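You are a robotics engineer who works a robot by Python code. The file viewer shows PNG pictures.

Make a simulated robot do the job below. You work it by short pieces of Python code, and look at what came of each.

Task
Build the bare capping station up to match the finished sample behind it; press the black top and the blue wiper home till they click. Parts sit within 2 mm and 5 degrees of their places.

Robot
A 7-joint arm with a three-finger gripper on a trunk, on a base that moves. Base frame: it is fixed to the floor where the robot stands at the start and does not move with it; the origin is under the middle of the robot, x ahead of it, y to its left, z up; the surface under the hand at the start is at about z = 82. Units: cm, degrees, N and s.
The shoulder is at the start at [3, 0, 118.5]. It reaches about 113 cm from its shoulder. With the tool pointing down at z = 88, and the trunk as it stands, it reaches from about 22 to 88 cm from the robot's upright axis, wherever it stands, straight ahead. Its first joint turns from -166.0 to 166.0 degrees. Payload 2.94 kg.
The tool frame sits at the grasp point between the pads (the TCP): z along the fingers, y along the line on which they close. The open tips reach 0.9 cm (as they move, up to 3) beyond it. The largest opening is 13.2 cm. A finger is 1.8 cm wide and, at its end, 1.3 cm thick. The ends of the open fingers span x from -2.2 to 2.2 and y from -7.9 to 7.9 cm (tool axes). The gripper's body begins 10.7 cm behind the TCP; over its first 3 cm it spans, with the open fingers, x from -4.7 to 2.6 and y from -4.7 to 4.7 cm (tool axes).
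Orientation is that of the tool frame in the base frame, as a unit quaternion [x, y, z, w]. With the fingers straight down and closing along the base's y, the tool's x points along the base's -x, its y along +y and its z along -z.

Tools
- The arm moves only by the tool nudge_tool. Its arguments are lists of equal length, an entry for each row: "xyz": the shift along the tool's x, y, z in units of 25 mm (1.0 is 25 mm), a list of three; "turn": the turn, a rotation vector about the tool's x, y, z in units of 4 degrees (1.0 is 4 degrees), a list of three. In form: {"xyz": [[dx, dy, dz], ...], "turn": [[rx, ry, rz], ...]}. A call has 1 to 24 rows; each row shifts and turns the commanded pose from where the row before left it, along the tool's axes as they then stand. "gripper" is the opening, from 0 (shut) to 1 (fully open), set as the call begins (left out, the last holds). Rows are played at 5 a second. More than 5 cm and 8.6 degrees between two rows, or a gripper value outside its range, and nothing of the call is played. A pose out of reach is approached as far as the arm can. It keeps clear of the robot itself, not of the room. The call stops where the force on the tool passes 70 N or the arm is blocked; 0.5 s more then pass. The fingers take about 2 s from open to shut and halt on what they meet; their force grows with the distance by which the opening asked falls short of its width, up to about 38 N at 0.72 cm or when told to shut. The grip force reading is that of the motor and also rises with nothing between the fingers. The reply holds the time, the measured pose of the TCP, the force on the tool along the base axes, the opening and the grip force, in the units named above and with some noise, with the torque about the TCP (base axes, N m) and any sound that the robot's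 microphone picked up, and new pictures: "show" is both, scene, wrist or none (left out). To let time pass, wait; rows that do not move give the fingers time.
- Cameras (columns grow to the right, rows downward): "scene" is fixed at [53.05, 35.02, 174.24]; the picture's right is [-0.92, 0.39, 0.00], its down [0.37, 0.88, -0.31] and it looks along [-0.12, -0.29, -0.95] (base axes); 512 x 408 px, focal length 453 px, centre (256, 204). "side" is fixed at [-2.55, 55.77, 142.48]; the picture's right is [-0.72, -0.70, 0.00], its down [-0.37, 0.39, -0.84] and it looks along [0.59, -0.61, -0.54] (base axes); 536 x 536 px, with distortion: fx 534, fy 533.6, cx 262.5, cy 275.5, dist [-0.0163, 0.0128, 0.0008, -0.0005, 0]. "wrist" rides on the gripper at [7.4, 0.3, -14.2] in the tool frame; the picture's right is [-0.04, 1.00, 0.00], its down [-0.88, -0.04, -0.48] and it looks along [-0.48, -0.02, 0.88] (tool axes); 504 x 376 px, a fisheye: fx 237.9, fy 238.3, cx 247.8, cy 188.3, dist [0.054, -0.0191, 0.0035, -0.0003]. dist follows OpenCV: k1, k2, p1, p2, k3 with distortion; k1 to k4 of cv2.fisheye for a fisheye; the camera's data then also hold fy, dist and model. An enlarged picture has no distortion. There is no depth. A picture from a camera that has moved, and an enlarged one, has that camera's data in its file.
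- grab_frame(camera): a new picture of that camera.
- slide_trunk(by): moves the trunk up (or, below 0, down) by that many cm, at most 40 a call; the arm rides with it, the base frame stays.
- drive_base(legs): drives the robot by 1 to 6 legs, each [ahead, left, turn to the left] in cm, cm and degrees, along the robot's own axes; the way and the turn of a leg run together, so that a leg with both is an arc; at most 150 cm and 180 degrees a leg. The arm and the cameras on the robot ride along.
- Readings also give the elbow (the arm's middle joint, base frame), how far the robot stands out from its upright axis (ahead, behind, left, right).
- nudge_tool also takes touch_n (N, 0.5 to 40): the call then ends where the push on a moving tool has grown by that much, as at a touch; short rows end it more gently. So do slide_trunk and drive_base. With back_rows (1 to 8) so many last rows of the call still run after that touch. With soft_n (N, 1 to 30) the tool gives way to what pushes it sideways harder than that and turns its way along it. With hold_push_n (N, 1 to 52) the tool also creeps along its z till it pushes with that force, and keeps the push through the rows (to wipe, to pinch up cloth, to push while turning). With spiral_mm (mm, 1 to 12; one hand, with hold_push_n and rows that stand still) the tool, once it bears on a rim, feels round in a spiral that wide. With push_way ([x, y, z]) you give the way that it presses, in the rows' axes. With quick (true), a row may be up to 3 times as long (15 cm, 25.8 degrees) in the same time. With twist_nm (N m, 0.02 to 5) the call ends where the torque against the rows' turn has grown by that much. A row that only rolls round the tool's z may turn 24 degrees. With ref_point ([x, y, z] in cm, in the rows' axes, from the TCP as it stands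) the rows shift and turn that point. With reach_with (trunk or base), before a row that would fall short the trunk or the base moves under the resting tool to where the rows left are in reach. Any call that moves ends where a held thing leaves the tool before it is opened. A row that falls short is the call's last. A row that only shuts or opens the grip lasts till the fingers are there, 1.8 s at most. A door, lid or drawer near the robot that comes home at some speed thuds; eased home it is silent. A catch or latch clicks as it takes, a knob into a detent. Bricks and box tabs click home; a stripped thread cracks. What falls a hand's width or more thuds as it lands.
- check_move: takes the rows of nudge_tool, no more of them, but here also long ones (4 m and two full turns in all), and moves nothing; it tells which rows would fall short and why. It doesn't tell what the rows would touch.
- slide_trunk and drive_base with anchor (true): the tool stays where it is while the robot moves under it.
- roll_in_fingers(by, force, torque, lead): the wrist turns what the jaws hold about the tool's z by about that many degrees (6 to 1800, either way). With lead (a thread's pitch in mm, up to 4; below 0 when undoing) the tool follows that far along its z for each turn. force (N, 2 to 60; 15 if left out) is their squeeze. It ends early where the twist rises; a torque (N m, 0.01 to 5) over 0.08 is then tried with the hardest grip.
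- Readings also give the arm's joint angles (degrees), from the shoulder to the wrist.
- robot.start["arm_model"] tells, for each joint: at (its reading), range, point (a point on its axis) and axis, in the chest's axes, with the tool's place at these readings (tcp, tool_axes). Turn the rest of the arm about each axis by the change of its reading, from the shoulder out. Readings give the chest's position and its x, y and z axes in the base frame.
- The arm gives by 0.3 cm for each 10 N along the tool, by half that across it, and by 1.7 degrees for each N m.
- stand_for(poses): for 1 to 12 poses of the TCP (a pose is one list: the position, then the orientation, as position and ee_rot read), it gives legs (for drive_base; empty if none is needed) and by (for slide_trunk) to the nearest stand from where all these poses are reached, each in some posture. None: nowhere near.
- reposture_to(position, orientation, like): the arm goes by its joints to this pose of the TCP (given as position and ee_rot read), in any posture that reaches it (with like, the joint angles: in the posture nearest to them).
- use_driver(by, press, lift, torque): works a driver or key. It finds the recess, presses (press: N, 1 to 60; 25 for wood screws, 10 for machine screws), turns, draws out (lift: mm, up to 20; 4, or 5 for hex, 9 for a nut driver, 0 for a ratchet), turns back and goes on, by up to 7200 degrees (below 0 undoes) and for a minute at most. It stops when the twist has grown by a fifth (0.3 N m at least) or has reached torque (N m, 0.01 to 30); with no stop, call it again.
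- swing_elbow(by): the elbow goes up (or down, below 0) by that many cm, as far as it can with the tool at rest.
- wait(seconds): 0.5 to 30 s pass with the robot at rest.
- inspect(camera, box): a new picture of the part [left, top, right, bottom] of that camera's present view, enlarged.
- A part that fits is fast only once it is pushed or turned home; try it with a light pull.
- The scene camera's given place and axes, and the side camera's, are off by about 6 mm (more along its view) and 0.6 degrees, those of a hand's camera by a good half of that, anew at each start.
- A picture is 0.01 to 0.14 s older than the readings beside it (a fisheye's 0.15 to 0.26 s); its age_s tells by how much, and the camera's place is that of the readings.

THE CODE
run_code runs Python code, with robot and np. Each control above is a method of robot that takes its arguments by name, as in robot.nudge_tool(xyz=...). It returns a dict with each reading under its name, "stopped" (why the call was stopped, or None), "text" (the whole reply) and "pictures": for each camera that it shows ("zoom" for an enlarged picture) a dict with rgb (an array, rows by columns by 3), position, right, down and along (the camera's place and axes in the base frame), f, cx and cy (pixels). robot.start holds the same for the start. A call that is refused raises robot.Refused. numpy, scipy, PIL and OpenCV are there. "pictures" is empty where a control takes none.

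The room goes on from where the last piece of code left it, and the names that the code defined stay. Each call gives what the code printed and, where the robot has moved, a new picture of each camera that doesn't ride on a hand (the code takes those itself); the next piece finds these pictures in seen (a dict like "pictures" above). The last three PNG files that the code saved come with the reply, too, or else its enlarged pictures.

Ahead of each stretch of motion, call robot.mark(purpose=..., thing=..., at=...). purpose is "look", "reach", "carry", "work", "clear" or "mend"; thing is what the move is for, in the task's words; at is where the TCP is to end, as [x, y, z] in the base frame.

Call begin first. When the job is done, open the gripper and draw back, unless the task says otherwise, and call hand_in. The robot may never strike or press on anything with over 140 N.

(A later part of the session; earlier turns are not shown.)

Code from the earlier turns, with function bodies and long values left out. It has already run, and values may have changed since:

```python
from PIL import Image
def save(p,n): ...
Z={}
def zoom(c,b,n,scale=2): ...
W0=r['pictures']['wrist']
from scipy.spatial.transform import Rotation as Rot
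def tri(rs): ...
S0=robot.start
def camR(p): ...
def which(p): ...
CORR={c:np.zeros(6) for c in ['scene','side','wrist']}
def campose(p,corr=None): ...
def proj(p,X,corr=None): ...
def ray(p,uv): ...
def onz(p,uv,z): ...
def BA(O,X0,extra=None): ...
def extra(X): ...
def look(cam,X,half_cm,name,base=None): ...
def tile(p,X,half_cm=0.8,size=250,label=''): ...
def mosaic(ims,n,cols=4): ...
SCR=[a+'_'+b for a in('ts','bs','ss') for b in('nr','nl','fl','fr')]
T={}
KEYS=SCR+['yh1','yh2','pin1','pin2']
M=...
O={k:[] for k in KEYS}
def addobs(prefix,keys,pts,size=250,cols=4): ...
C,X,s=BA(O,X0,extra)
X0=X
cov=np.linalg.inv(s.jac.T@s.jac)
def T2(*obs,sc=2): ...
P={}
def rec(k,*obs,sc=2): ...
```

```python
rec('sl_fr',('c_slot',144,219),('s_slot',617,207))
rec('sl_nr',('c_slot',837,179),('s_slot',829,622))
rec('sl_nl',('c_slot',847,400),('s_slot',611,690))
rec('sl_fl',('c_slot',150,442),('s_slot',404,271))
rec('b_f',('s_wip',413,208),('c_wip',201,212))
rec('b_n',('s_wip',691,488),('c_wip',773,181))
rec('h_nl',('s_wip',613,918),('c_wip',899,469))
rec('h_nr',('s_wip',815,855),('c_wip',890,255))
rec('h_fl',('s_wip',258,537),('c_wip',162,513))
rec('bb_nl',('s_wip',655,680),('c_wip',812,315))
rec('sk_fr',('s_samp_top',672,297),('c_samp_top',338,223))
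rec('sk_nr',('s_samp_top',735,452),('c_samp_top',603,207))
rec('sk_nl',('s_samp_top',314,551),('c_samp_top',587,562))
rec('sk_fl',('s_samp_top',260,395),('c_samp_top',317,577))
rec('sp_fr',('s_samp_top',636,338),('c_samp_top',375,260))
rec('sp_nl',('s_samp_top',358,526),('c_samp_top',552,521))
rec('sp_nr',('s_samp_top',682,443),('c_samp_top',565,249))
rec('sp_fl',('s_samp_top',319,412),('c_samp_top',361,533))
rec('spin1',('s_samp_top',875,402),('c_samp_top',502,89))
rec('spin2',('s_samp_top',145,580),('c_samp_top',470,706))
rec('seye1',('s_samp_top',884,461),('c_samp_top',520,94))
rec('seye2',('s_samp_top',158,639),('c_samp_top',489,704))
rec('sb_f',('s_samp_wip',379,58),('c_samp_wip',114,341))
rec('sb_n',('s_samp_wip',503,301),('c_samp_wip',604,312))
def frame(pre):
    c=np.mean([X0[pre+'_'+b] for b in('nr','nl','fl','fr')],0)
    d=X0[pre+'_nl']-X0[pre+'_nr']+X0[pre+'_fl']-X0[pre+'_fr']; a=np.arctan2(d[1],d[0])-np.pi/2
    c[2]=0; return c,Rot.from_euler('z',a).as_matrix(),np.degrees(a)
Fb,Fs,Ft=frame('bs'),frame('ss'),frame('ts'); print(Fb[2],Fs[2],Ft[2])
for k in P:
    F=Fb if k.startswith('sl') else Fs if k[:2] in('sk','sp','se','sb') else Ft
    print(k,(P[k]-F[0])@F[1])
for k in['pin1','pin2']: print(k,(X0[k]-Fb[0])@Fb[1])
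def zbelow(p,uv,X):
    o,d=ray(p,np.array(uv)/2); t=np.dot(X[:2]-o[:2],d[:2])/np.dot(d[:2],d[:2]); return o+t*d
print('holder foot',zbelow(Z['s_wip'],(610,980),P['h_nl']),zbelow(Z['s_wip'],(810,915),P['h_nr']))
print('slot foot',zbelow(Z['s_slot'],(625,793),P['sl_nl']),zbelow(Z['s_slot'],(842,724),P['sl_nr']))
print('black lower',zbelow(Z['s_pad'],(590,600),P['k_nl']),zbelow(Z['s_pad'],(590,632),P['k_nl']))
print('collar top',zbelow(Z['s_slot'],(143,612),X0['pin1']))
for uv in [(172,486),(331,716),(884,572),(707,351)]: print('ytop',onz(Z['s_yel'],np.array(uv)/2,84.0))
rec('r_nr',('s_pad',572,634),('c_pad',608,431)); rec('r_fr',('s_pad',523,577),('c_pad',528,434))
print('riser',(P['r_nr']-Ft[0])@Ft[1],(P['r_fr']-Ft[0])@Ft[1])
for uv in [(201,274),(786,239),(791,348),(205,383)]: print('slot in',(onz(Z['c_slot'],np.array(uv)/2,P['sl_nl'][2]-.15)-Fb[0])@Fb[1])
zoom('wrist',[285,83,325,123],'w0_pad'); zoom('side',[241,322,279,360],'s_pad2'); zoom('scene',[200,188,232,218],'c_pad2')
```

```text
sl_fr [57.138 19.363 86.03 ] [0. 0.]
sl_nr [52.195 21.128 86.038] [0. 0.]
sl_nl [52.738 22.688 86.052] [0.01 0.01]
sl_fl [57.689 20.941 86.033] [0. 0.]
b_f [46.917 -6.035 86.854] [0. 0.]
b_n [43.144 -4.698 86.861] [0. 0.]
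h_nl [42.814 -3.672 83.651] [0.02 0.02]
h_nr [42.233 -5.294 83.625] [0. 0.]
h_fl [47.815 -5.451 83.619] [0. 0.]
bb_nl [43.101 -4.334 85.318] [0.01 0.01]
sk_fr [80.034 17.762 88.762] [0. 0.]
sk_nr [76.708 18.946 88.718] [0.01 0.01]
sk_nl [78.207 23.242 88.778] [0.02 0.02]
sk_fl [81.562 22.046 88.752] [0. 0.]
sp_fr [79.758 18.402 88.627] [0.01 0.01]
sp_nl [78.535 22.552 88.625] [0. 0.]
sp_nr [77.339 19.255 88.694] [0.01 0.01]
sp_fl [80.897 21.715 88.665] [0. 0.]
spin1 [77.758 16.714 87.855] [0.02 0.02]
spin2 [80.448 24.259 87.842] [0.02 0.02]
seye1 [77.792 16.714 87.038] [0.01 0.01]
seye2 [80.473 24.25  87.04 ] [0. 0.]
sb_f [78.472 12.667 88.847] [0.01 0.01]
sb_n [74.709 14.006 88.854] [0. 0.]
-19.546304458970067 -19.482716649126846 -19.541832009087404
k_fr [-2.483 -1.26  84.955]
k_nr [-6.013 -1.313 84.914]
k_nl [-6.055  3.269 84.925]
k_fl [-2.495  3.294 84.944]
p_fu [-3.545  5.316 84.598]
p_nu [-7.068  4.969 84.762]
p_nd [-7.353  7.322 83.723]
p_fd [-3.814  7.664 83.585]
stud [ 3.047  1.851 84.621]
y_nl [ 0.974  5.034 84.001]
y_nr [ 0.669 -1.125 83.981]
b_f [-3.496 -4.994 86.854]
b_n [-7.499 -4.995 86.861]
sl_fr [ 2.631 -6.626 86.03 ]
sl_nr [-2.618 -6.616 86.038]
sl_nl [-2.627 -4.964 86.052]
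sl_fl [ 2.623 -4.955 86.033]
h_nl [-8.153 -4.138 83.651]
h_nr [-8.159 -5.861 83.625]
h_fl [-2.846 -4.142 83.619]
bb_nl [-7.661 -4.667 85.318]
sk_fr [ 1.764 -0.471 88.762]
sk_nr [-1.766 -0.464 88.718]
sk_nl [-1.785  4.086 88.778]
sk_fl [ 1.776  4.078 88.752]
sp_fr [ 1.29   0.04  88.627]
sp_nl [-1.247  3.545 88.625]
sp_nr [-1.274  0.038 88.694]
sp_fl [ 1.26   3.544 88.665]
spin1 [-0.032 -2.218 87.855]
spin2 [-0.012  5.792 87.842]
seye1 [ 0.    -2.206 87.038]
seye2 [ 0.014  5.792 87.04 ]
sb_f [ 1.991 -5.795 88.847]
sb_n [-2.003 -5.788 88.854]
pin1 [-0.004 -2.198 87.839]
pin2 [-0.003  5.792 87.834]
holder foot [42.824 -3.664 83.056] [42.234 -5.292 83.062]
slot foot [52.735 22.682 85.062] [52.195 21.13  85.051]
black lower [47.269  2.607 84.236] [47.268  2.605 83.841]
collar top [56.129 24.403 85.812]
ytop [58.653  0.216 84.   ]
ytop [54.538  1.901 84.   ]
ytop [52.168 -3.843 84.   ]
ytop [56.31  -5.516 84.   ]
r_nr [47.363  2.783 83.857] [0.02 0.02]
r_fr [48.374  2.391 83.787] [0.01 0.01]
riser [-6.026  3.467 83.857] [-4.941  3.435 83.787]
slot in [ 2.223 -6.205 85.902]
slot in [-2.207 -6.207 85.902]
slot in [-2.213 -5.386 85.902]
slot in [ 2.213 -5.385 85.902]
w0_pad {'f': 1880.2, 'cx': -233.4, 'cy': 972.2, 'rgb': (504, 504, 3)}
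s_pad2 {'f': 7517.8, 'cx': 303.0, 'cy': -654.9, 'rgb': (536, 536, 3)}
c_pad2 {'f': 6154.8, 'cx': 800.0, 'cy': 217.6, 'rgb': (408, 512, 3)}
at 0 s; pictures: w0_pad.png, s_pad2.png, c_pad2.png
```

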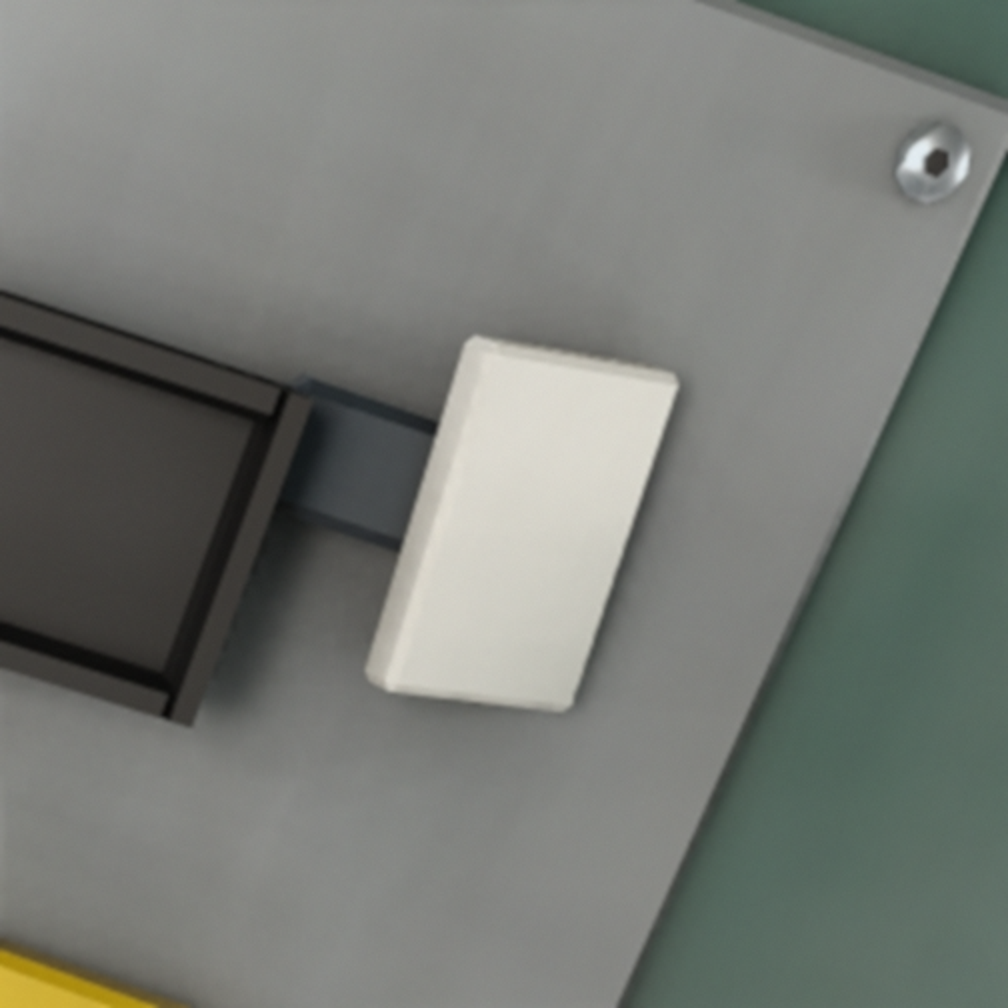

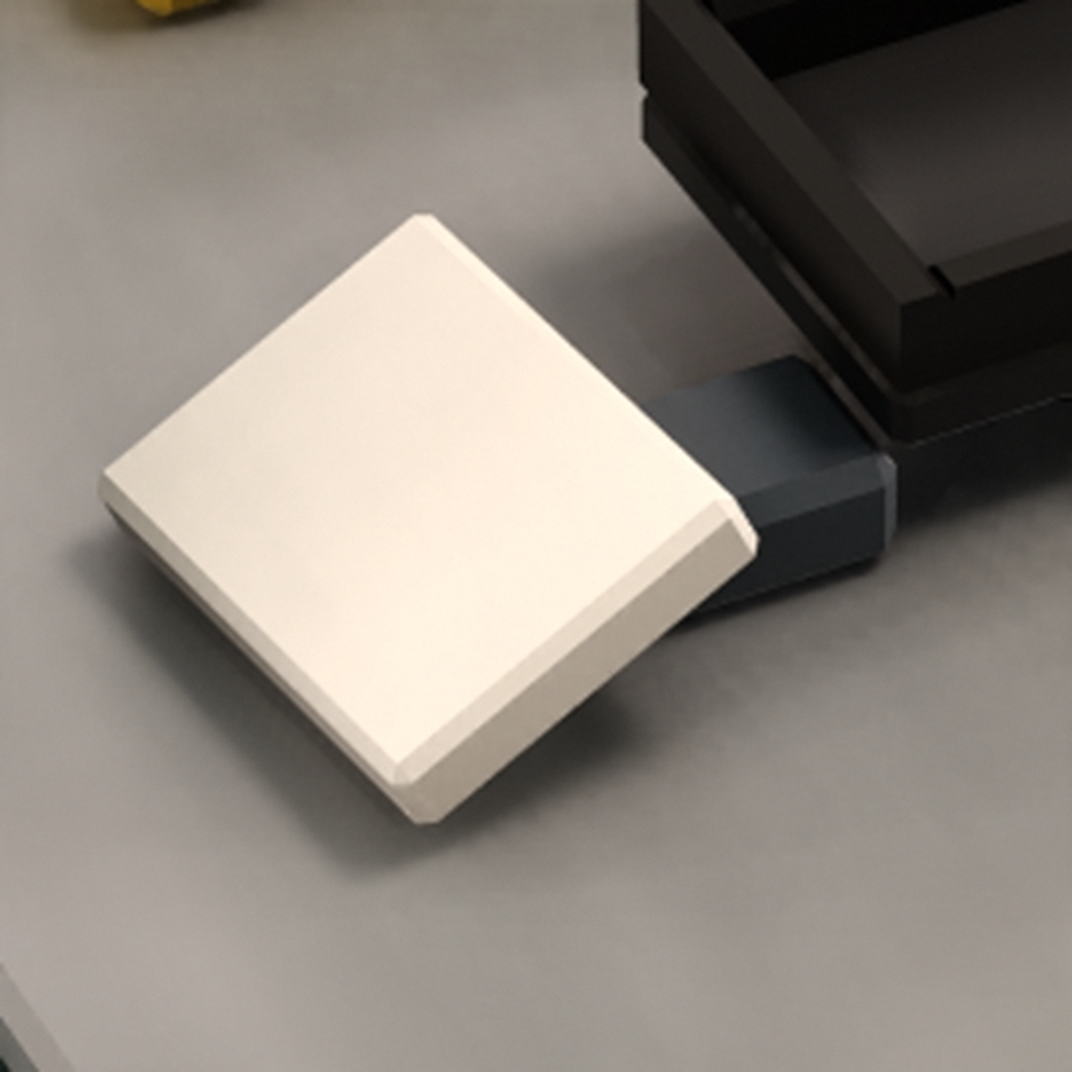

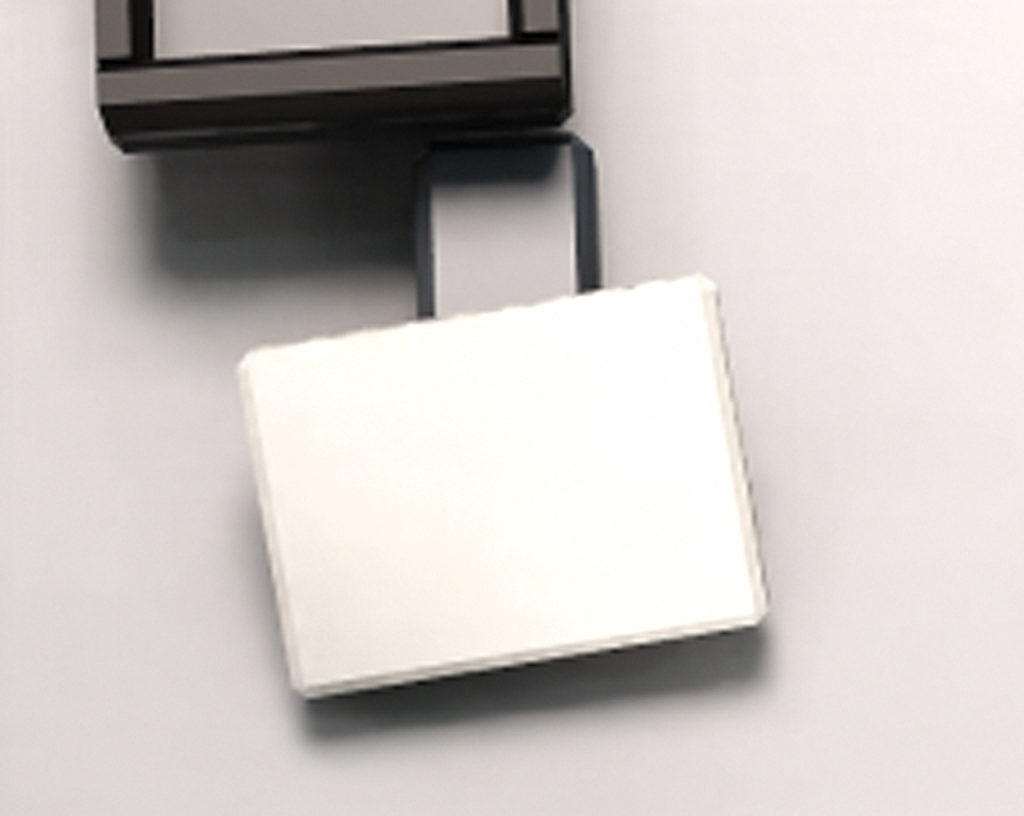

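```python
zoom('wrist',[60,160,175,275],'w0_f1'); zoom('wrist',[325,135,465,285],'w0_f2'); zoom('side',[305,105,355,155],'s_f1')
print(Z['w0_f1']['position'],Z['w0_f2']['position'],Z['w0_f2']['right'],Z['w0_f2']['along'])
```

```text
w0_f1 {'f': 714.5, 'cx': 729.5, 'cy': 135.9, 'rgb': (504, 504, 3)}
w0_f2 {'f': 513.3, 'cx': -172.3, 'cy': 180.0, 'rgb': (504, 504, 3)}
s_f1 {'f': 5681.8, 'cx': -452.1, 'cy': 1821.0, 'rgb': (536, 536, 3)}
[ 42.08  -5.72 128.3 ] [ 42.08  -5.72 128.3 ] [0.044 0.999 0.   ] [ 0.474 -0.021 -0.88 ]
at 0 s; pictures: w0_f1.png, w0_f2.png, s_f1.png
```

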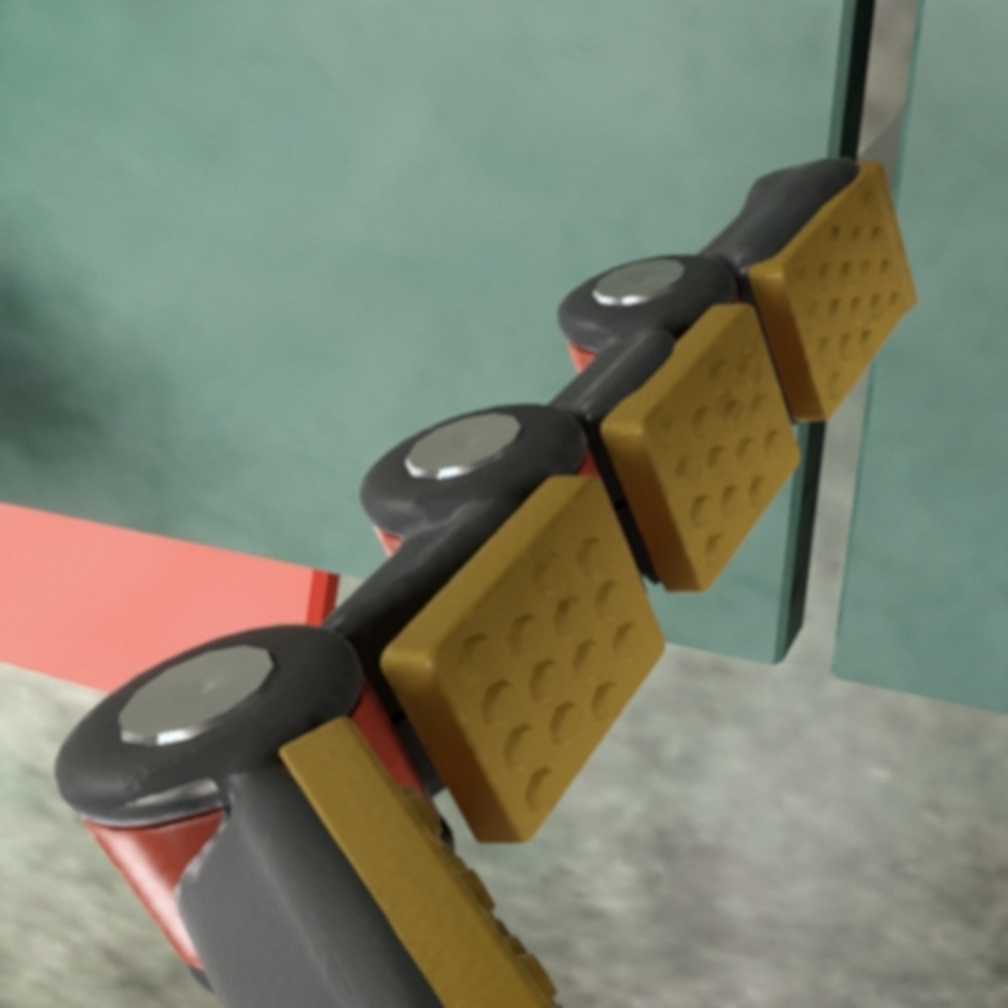

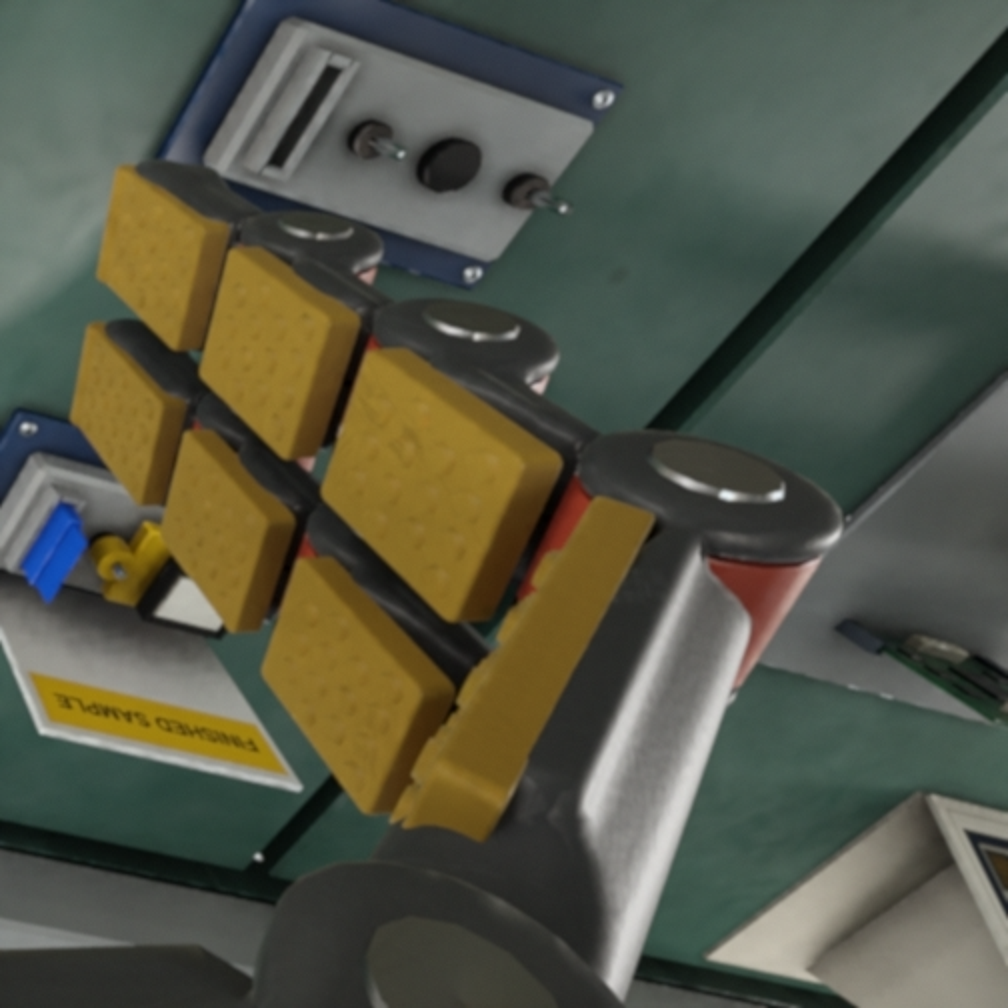

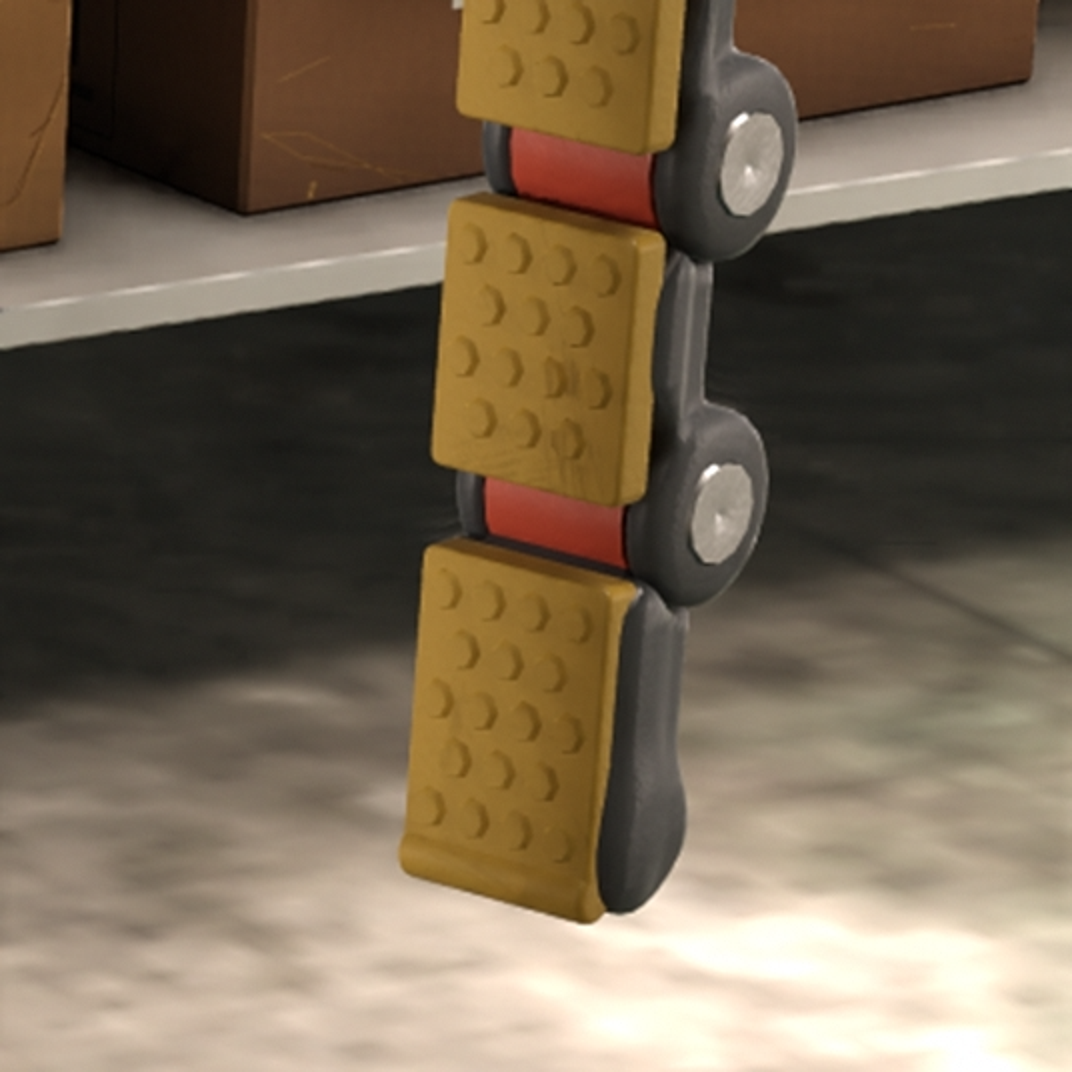

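```python
p0=np.array(S0['position']); R0=Rot.from_quat(S0['ee_rot']).as_matrix()
print(S0['position'],S0['ee_rot'])
G={'a3':[('w0_f1',638,279),('s_f1',725,513)],'a2':[('w0_f1',462,441),('s_f1',753,163)],'a1':[('w0_f1',197,691),('s_grip',988,249)],
'b3':[('w0_f2',320,226),('s_grip',373,826)],'b2':[('w0_f2',472,316),('s_grip',371,652)],'b1':[('w0_f2',718,466),('s_grip',369,469)],
'at+':[('w0_f1',880,163),('s_f1',588,920)],'at-':[('w0_f1',917,303),('s_f1',400,868)],'bt+':[('w0_f2',119,168),('s_grip',416,993)]}
for k,v in G.items():
    X,e=T2(*v); print(k,(X-p0)@R0,e)
o,d=ray(Z['s_grip'],(591/2,134/2)); o=(o-p0)@R0; d=d@R0
for x in (2.4,2.6,2.7): print('pivot',o+d*(x-o[0])/d[0])
X,e=T2(('s_grip',324,37),('c_grip',240,71)); print('screw',(X-p0)@R0,e)
CAMP=(W0['position']-p0)@R0; CAMR=R0.T@camR(W0); print(CAMP,CAMR)
```

```text
[49.52, -6.07, 114.11] [0.0, 1.0, 0.0, -0.001]
a3 [ 1.255 -7.587 -2.551] [0.01 0.01]
a2 [ 1.26  -7.638 -5.153] [0. 0.]
a1 [ 1.305 -7.631 -7.806] [0.02 0.02]
b3 [ 2.508  8.174 -2.571] [0.04 0.04]
b2 [ 2.52   8.226 -5.136] [0.01 0.01]
b1 [ 2.51   8.287 -7.748] [0. 0.]
at+ [ 1.095 -6.385  0.337] [0.03 0.03]
at- [-0.706 -6.369  0.331] [0.02 0.02]
bt+ [2.32  6.968 0.383] [0.03 0.03]
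pivot [  2.4     3.567 -11.51 ]
pivot [  2.6     3.803 -11.577]
pivot [  2.7     3.921 -11.61 ]
screw [ -1.579   4.895 -12.481] [0.01 0.01]
[  7.468   0.35  -14.175] [[-0.044 -0.878 -0.476]
 [ 0.999 -0.039 -0.021]
 [-0.    -0.476  0.879]]
at 0 s; pictures: none, as the robot has not moved
```

```python
for k,v in G.items():
    O[k]=[(n,u/2,w/2) for n,u,w in v]; X0[k]=T2(*v)[0]
def extra2(X):
    r=extra(X); t={k:(X[k]-p0)@R0 for k in G}
    for i in '123':
        r+=[(t['a'+i][1]+t['b'+i][1])/0.06,(t['a'+i][2]-t['b'+i][2])/0.04]
    r+=[(t['at+'][0]+t['at-'][0])/0.05,(t['at+'][1]+t['bt+'][1])/0.08]
    r+=[(t[k][2]-0.87)/0.1 for k in('at+','at-','bt+')]
    return r
Xold={k:v.copy() for k,v in X0.items()}
C,X,s=BA(O,X0,extra2); print(C,s.cost)
CORR.update(C); X0=X
for k in X: print(k,X[k],X[k]-Xold[k], ((X[k]-p0)@R0 if k in G else ''))
print(np.linalg.norm(X['yh1']-X['yh2']),np.linalg.norm(X['pin1']-X['pin2']),np.linalg.norm(X['ts_nr']-X['ts_nl']),np.linalg.norm(X['ts_nr']-X['ts_fr']),np.linalg.norm(X['bs_nr']-X['bs_nl']),np.linalg.norm(X['bs_nr']-X['ss_nr']))
o,d=ray(Z['s_grip'],(591/2,134/2)); o=(o-p0)@R0; d=d@R0
for x in (2.4,2.6,2.7): print('pivot',o+d*(x-o[0])/d[0])
Fb,Fs,Ft=frame('bs'),frame('ss'),frame('ts'); print(Fb[2],Fs[2],Ft[2])
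```

```text
{'scene': array([ 0.361, -0.184,  0.181, -0.192,  0.117,  0.132]), 'side': array([-0.339,  0.6  ,  0.172,  0.387, -0.143,  0.215]), 'wrist': array([-0.368,  0.057,  0.394, -0.235,  0.291,  0.094])} 11.68578575727494
ts_nr [39.323 -8.066 82.54 ] [ 0.127 -0.306 -0.722] 
ts_nl [45.526  9.402 82.538] [ 0.173 -0.179 -0.722] 
ts_fl [64.882  2.527 82.538] [ 0.318 -0.231 -0.722] 
ts_fr [ 58.684 -14.934  82.538] [ 0.27  -0.36  -0.723] 
bs_nr [50.2   20.138 82.733] [ 0.206 -0.1   -0.71 ] 
bs_nl [55.721 35.696 82.734] [ 0.247  0.014 -0.709] 
bs_fl [64.067 32.724 82.731] [ 0.309 -0.006 -0.709] 
bs_fr [58.544 17.178 82.732] [ 0.268 -0.12  -0.71 ] 
ss_nr [72.02  12.382 82.731] [ 0.368 -0.157 -0.71 ] 
ss_nl [77.531 27.945 82.732] [ 0.407 -0.044 -0.71 ] 
ss_fl [85.867 24.981 82.732] [ 0.47  -0.067 -0.71 ] 
ss_fr [80.37   9.422 82.731] [ 0.432 -0.18  -0.71 ] 
yh1 [54.103 -5.757 83.528] [ 0.236 -0.291 -0.716] 
yh2 [57.129  1.703 83.527] [ 0.259 -0.236 -0.716] 
pin1 [56.385 24.348 87.164] [ 0.249 -0.069 -0.676] 
pin2 [59.08  31.933 87.159] [ 0.269 -0.013 -0.675] 
a3 [ 48.446 -14.009 116.193] [ 0.175 -0.351 -0.471] [ 1.079 -7.939 -2.08 ]
a2 [ 48.454 -14.076 118.799] [ 0.183 -0.368 -0.467] [ 1.075 -8.006 -4.687]
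a1 [ 48.449 -14.114 121.443] [ 0.219 -0.412 -0.476] [ 1.086 -8.044 -7.33 ]
b3 [ 47.191   1.877 116.206] [ 0.174 -0.227 -0.479] [ 2.333  7.947 -2.092]
b2 [ 47.179   1.927 118.793] [ 0.169 -0.229 -0.458] [ 2.35   7.997 -4.678]
b1 [ 47.191   1.986 121.425] [ 0.166 -0.231 -0.438] [ 2.343  8.056 -7.311]
at+ [ 48.609 -12.802 113.273] [ 0.185 -0.346 -0.503] [ 0.909 -6.732  0.839]
at- [ 50.428 -12.792 113.27 ] [ 0.203 -0.353 -0.508] [-0.91  -6.722  0.838]
bt+ [ 47.374   0.657 113.235] [ 0.174 -0.24  -0.497] [2.144 6.727 0.88 ]
8.051136829492581 8.049953800149687 18.537188598311914 20.542502583464568 16.5088974831556 23.15768079285429
pivot [  2.4     3.522 -11.163]
pivot [  2.6     3.759 -11.229]
pivot [  2.7     3.877 -11.263]
-19.548368005599738 -19.479428657238827 -19.54679358189433
at 0 s; pictures: none, as the robot has not moved
```

```python
def extra3(X):
    r=extra2(X)
    for a,b,L in [('pin1','pin2',8),('ts_nr','ts_nl',18.4),('ts_nr','ts_fr',20.4),('bs_nr','bs_nl',16.4),('bs_nr','ss_nr',23)]:
        r.append((np.linalg.norm(X[a]-X[b])-L)/0.02)
    return r
C,X,s=BA(O,X0,extra3); print(C,s.cost); CORR.update(C); X0=X
for k in ['yh1','yh2','pin1','pin2','ts_nr']: print(k,X[k],X[k]-Xold[k])
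for k in G: print(k,(X[k]-p0)@R0)
from scipy.spatial.transform import Slerp
from scipy.interpolate import CubicSpline
last=S0
def pose(r=None):
    r=r or last; return np.array(r['position'],float),Rot.from_quat(r['ee_rot']).as_matrix()
def Rdown(yaw):
    a=np.radians(yaw); y=np.array([np.cos(a),np.sin(a),0]); z=np.array([0,0,-1.]); return np.stack([np.cross(y,z),y,z],1)
def rows_from(ps,Rs):
    xyz=[];turn=[]
    for i in range(len(ps)-1):
        xyz.append((Rs[i].T@(ps[i+1]-ps[i])/2.5).tolist()); turn.append((np.degrees(Rot.from_matrix(Rs[i].T@Rs[i+1]).as_rotvec())/4).tolist())
    return xyz,turn
def plan(p1,R1,n,via=(),start=None,rspan=(0,1),ease=True):
    pa,Ra=start or pose(); ctrl=[pa]+[np.array(v,float) for v in via]+[np.array(p1,float)]
    from math import comb
    m=len(ctrl)-1; tt=np.linspace(0,1,400)
    B=sum(comb(m,i)*(tt**i*(1-tt)**(m-i))[:,None]*c for i,c in enumerate(ctrl))
    L=np.r_[0,np.cumsum(np.linalg.norm(np.diff(B,axis=0),axis=1)+1e-9)]; L/=L[-1]
    t=np.linspace(0,1,n+1); sv=(1-np.cos(np.pi*t))/2 if ease else t
    ps=np.stack([np.interp(sv,L,B[:,j]) for j in range(3)],1)
    tr=np.clip((t-rspan[0])/(rspan[1]-rspan[0]),0,1); sr=(1-np.cos(np.pi*tr))/2 if ease else tr
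    Rs=Slerp([0,1],Rot.from_matrix([Ra,R1]))(sr).as_matrix()
    return rows_from(ps,Rs)+(ps,)
def rep(r):
    global last; last=r; p,R=pose(r)
    print('t',r['clock'],'pos',p,'yaw',np.degrees(np.arctan2(R[1,1],R[0,1])).round(2),'z-axis',R[:,2],'F',r['ft_force'],'M',r['moment'],'gap',r['finger_gap'],'grip',r['gripper_force'],'stopped',r['stopped'])
    known=('clock','position','ee_rot','ft_force','moment','finger_gap','gripper_force','elbow','trunk travel','robot x','stands out','chest')
    for l in r['text'].split('\n'):
        if not l.startswith(known): print('   ',l)
    return r
def go(p1,R1,n,via=(),start=None,rspan=(0,1),ease=True,hold=0,**kw):
    xyz,turn,ps=plan(p1,R1,n,via,start,rspan,ease)
    xyz+=[[0,0,0]]*hold; turn+=[[0,0,0]]*hold
    return rep(robot.nudge_tool(xyz=xyz,turn=turn,**kw))
yc=(X0['yh1']+X0['yh2'])/2; d=X0['yh2']-X0['yh1']; yyaw=np.degrees(np.arctan2(d[1],d[0]))+90
ZT=X0['ts_nr'][2]-0.21; print(yc,yyaw,ZT)
tgt=np.array([yc[0],yc[1],ZT+3+4.5])
xyz,turn,ps=plan(tgt,Rdown(yyaw),14,via=[tgt+[0,0,8]])
print(robot.check_move(xyz=xyz,turn=turn)['text'])
robot.mark(purpose='reach',thing='yellow carrier',at=[yc[0],yc[1],ZT+3.2])
r=go(tgt,Rdown(yyaw),14,via=[tgt+[0,0,8]],gripper=0.48); print(tgt)
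```

```text
{'scene': array([ 0.294, -0.287,  0.648, -0.18 ,  0.108,  0.135]), 'side': array([-0.301,  0.476,  0.727,  0.391, -0.141,  0.215]), 'wrist': array([-0.368,  0.055,  0.498, -0.231,  0.3  ,  0.094])} 12.476958511542755
yh1 [54.067 -5.755 83.738] [ 0.199 -0.289 -0.506]
yh2 [57.072  1.656 83.737] [ 0.202 -0.284 -0.506]
pin1 [56.332 24.147 87.348] [ 0.196 -0.27  -0.491]
pin2 [59.009 31.684 87.343] [ 0.198 -0.263 -0.491]
ts_nr [39.389 -8.045 82.757] [ 0.192 -0.285 -0.505]
a3 [ 1.072 -7.885 -2.066]
a2 [ 1.069 -7.952 -4.655]
a1 [ 1.08  -7.99  -7.281]
b3 [ 2.319  7.895 -2.077]
b2 [ 2.335  7.944 -4.646]
b1 [ 2.328  8.003 -7.261]
at+ [ 0.904 -6.687  0.835]
at- [-0.903 -6.676  0.834]
bt+ [2.131 6.683 0.875]
[55.569 -2.049 83.737] 157.92487245451636 82.54747023150225
every row is in reach
t 3.3 pos [55.42 -1.93 89.87] yaw 157.82 z-axis [ 0.004  0.001 -1.   ] F [0.3, -0.4, -0.1] M [0.0, 0.0, -0.01] gap 6.33 grip 0.1 stopped None
    joint angles: [2.1, 19.0, 31.7, 98.5, -0.1, 30.3, -69.9]
    joints allow a turn about the tool's z of: [240.0, -100.0]
[55.569 -2.049 90.047]
at 3 s; pictures: scene, side
```

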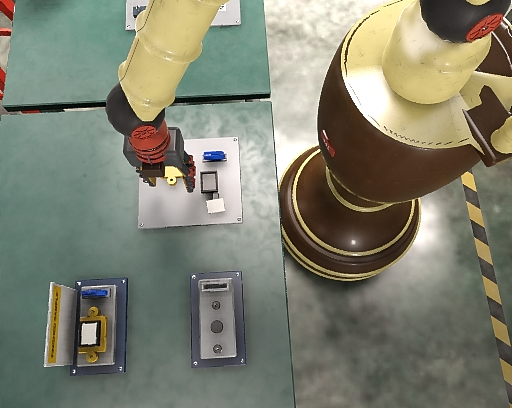

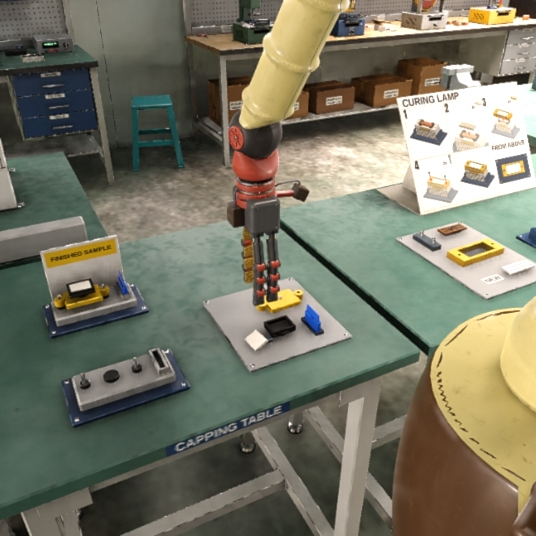

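```python
def wshot(tag,keys,half=2.5):
    r=robot.grab_frame(camera='wrist'); Wp=r['pictures']['wrist']; Z[tag]=Wp
    Image.fromarray(Wp['rgb']).resize((1008,752),Image.BICUBIC).save(tag+'.png')
    ims=[]
    for k in keys:
        n=tag+'_'+k
        try:
            p=look('wrist',X0[k],half,n,base=Wp); im,uv,sc=tile(p,X0[k],label=k); T[n]=(uv,sc)
        except Exception as e: im=Image.new('RGB',(250,250)); print(k,e)
        ims.append(im)
    mosaic(ims,tag+'_m.png'); print(Wp['position'],Wp['right'],Wp['along'],Wp['age_s'])
    return Wp
K1=['yh1','yh2','ts_nr','ts_nl','ts_fl','ts_fr','bs_nr','ss_nr']
W1=wshot('w1',K1)
p,R=pose(); print((W1['position']-p)@R, R.T@camR(W1))
zoom('side',[225,240,315,330],'s1')
```

```text
[ 52.34  -8.52 104.36] [-0.91   0.415 -0.001] [ 0.199  0.432 -0.88 ] 0.204
[  7.233   0.308 -14.507] [[-0.041 -0.88  -0.473]
 [ 0.999 -0.038 -0.018]
 [-0.002 -0.473  0.881]]
s1 {'f': 3176.4, 'cx': 223.2, 'cy': 211.5, 'rgb': (536, 536, 3)}
at 3 s; pictures: w1.png, w1_m.png, s1.png
```

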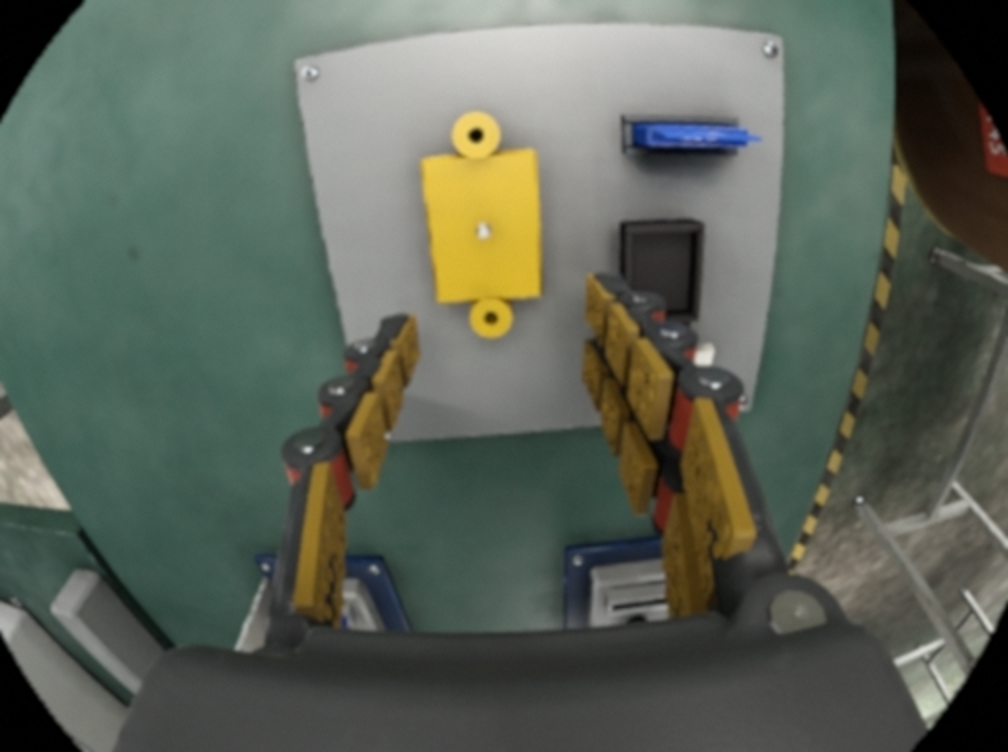

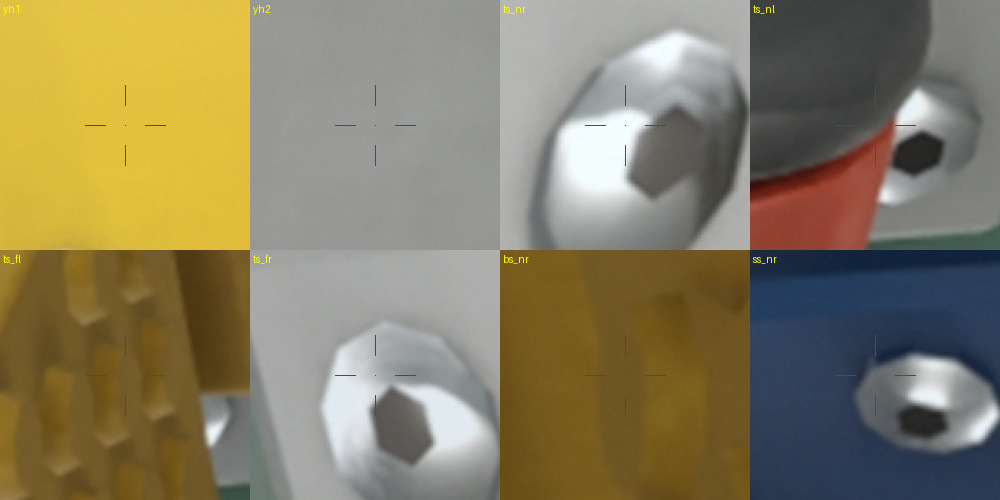

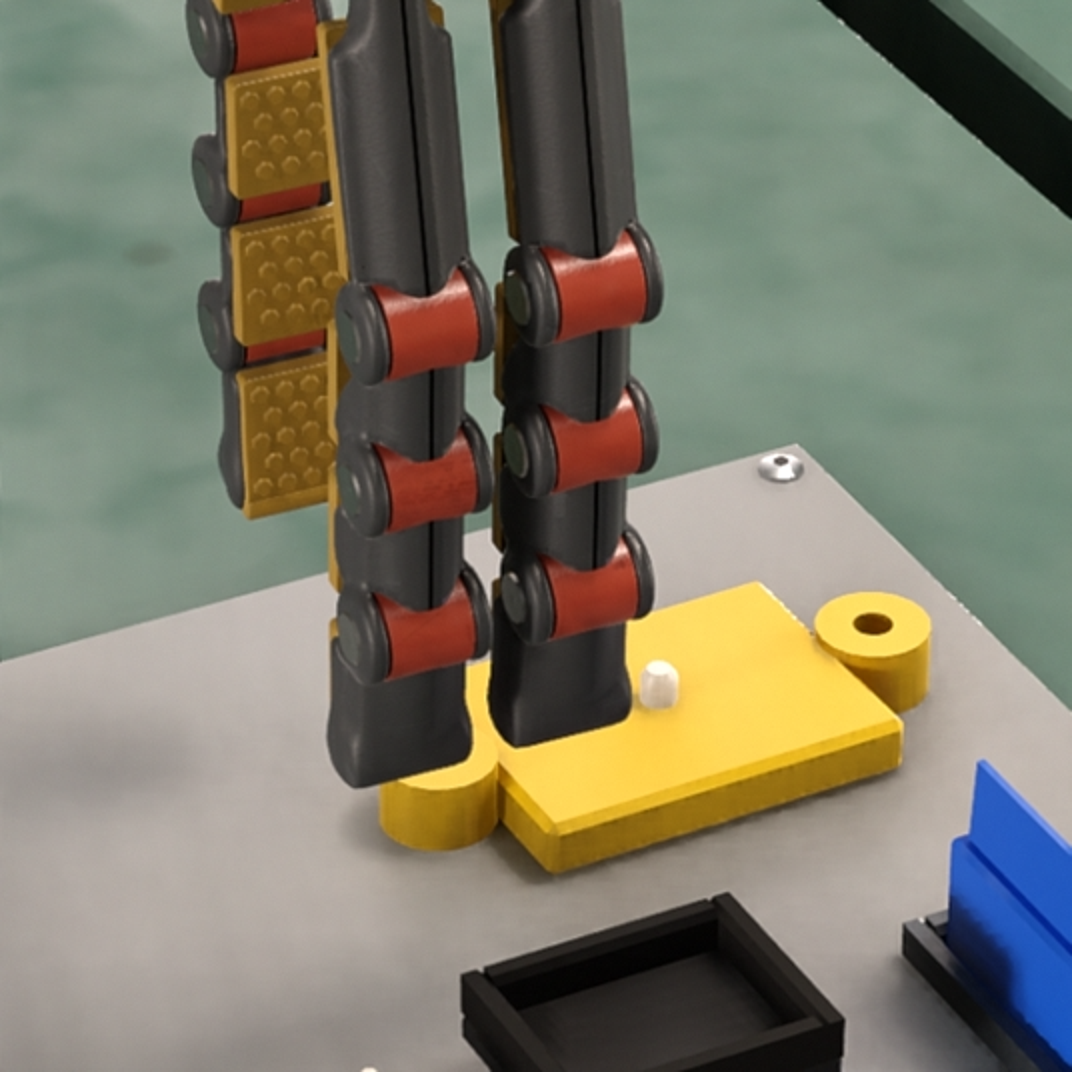

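```python
def unfish(p,uv):
    x=(uv[0]-p['cx'])/p['f']; y=(uv[1]-p['cy'])/p['fy']; td=np.hypot(x,y); k=p['dist']; th=td
    for _ in range(20): th=td/(1+k[0]*th**2+k[1]*th**4+k[2]*th**6+k[3]*th**8)
    o,R=campose(p); return o,R@np.array([np.sin(th)*x/td,np.sin(th)*y/td,np.cos(th)])
for k,uv in [('yA',(476/2,134/2)),('yB',(491/2,318/2))]:
    o,d=unfish(W1,uv); X0[k]=o+d*(X0['yh1'][2]-o[2])/d[2]; print(X0[k])
K1=['yA','yB','ts_nr','ts_nl','ts_fr','bs_fr','ss_nr','ss_fr']
W1=wshot('w1',K1,half=3)
zoom('side',[235,270,335,370],'s1b')
r=robot.grab_frame(camera='scene'); print({k:v for k,v in r.items() if k!='pictures'})
```

```text
[53.406 -8.778 83.738]
[56.222 -1.201 83.738]
[ 52.34  -8.52 104.36] [-0.91   0.415 -0.001] [ 0.199  0.432 -0.88 ] 0.204
s1b {'f': 2859.8, 'cx': 147.2, 'cy': 29.3, 'rgb': (536, 536, 3)}
{'stopped': None, 'text': 'taken', 'taken': ''}
at 3 s; pictures: w1.png, w1_m.png, s1b.png
```

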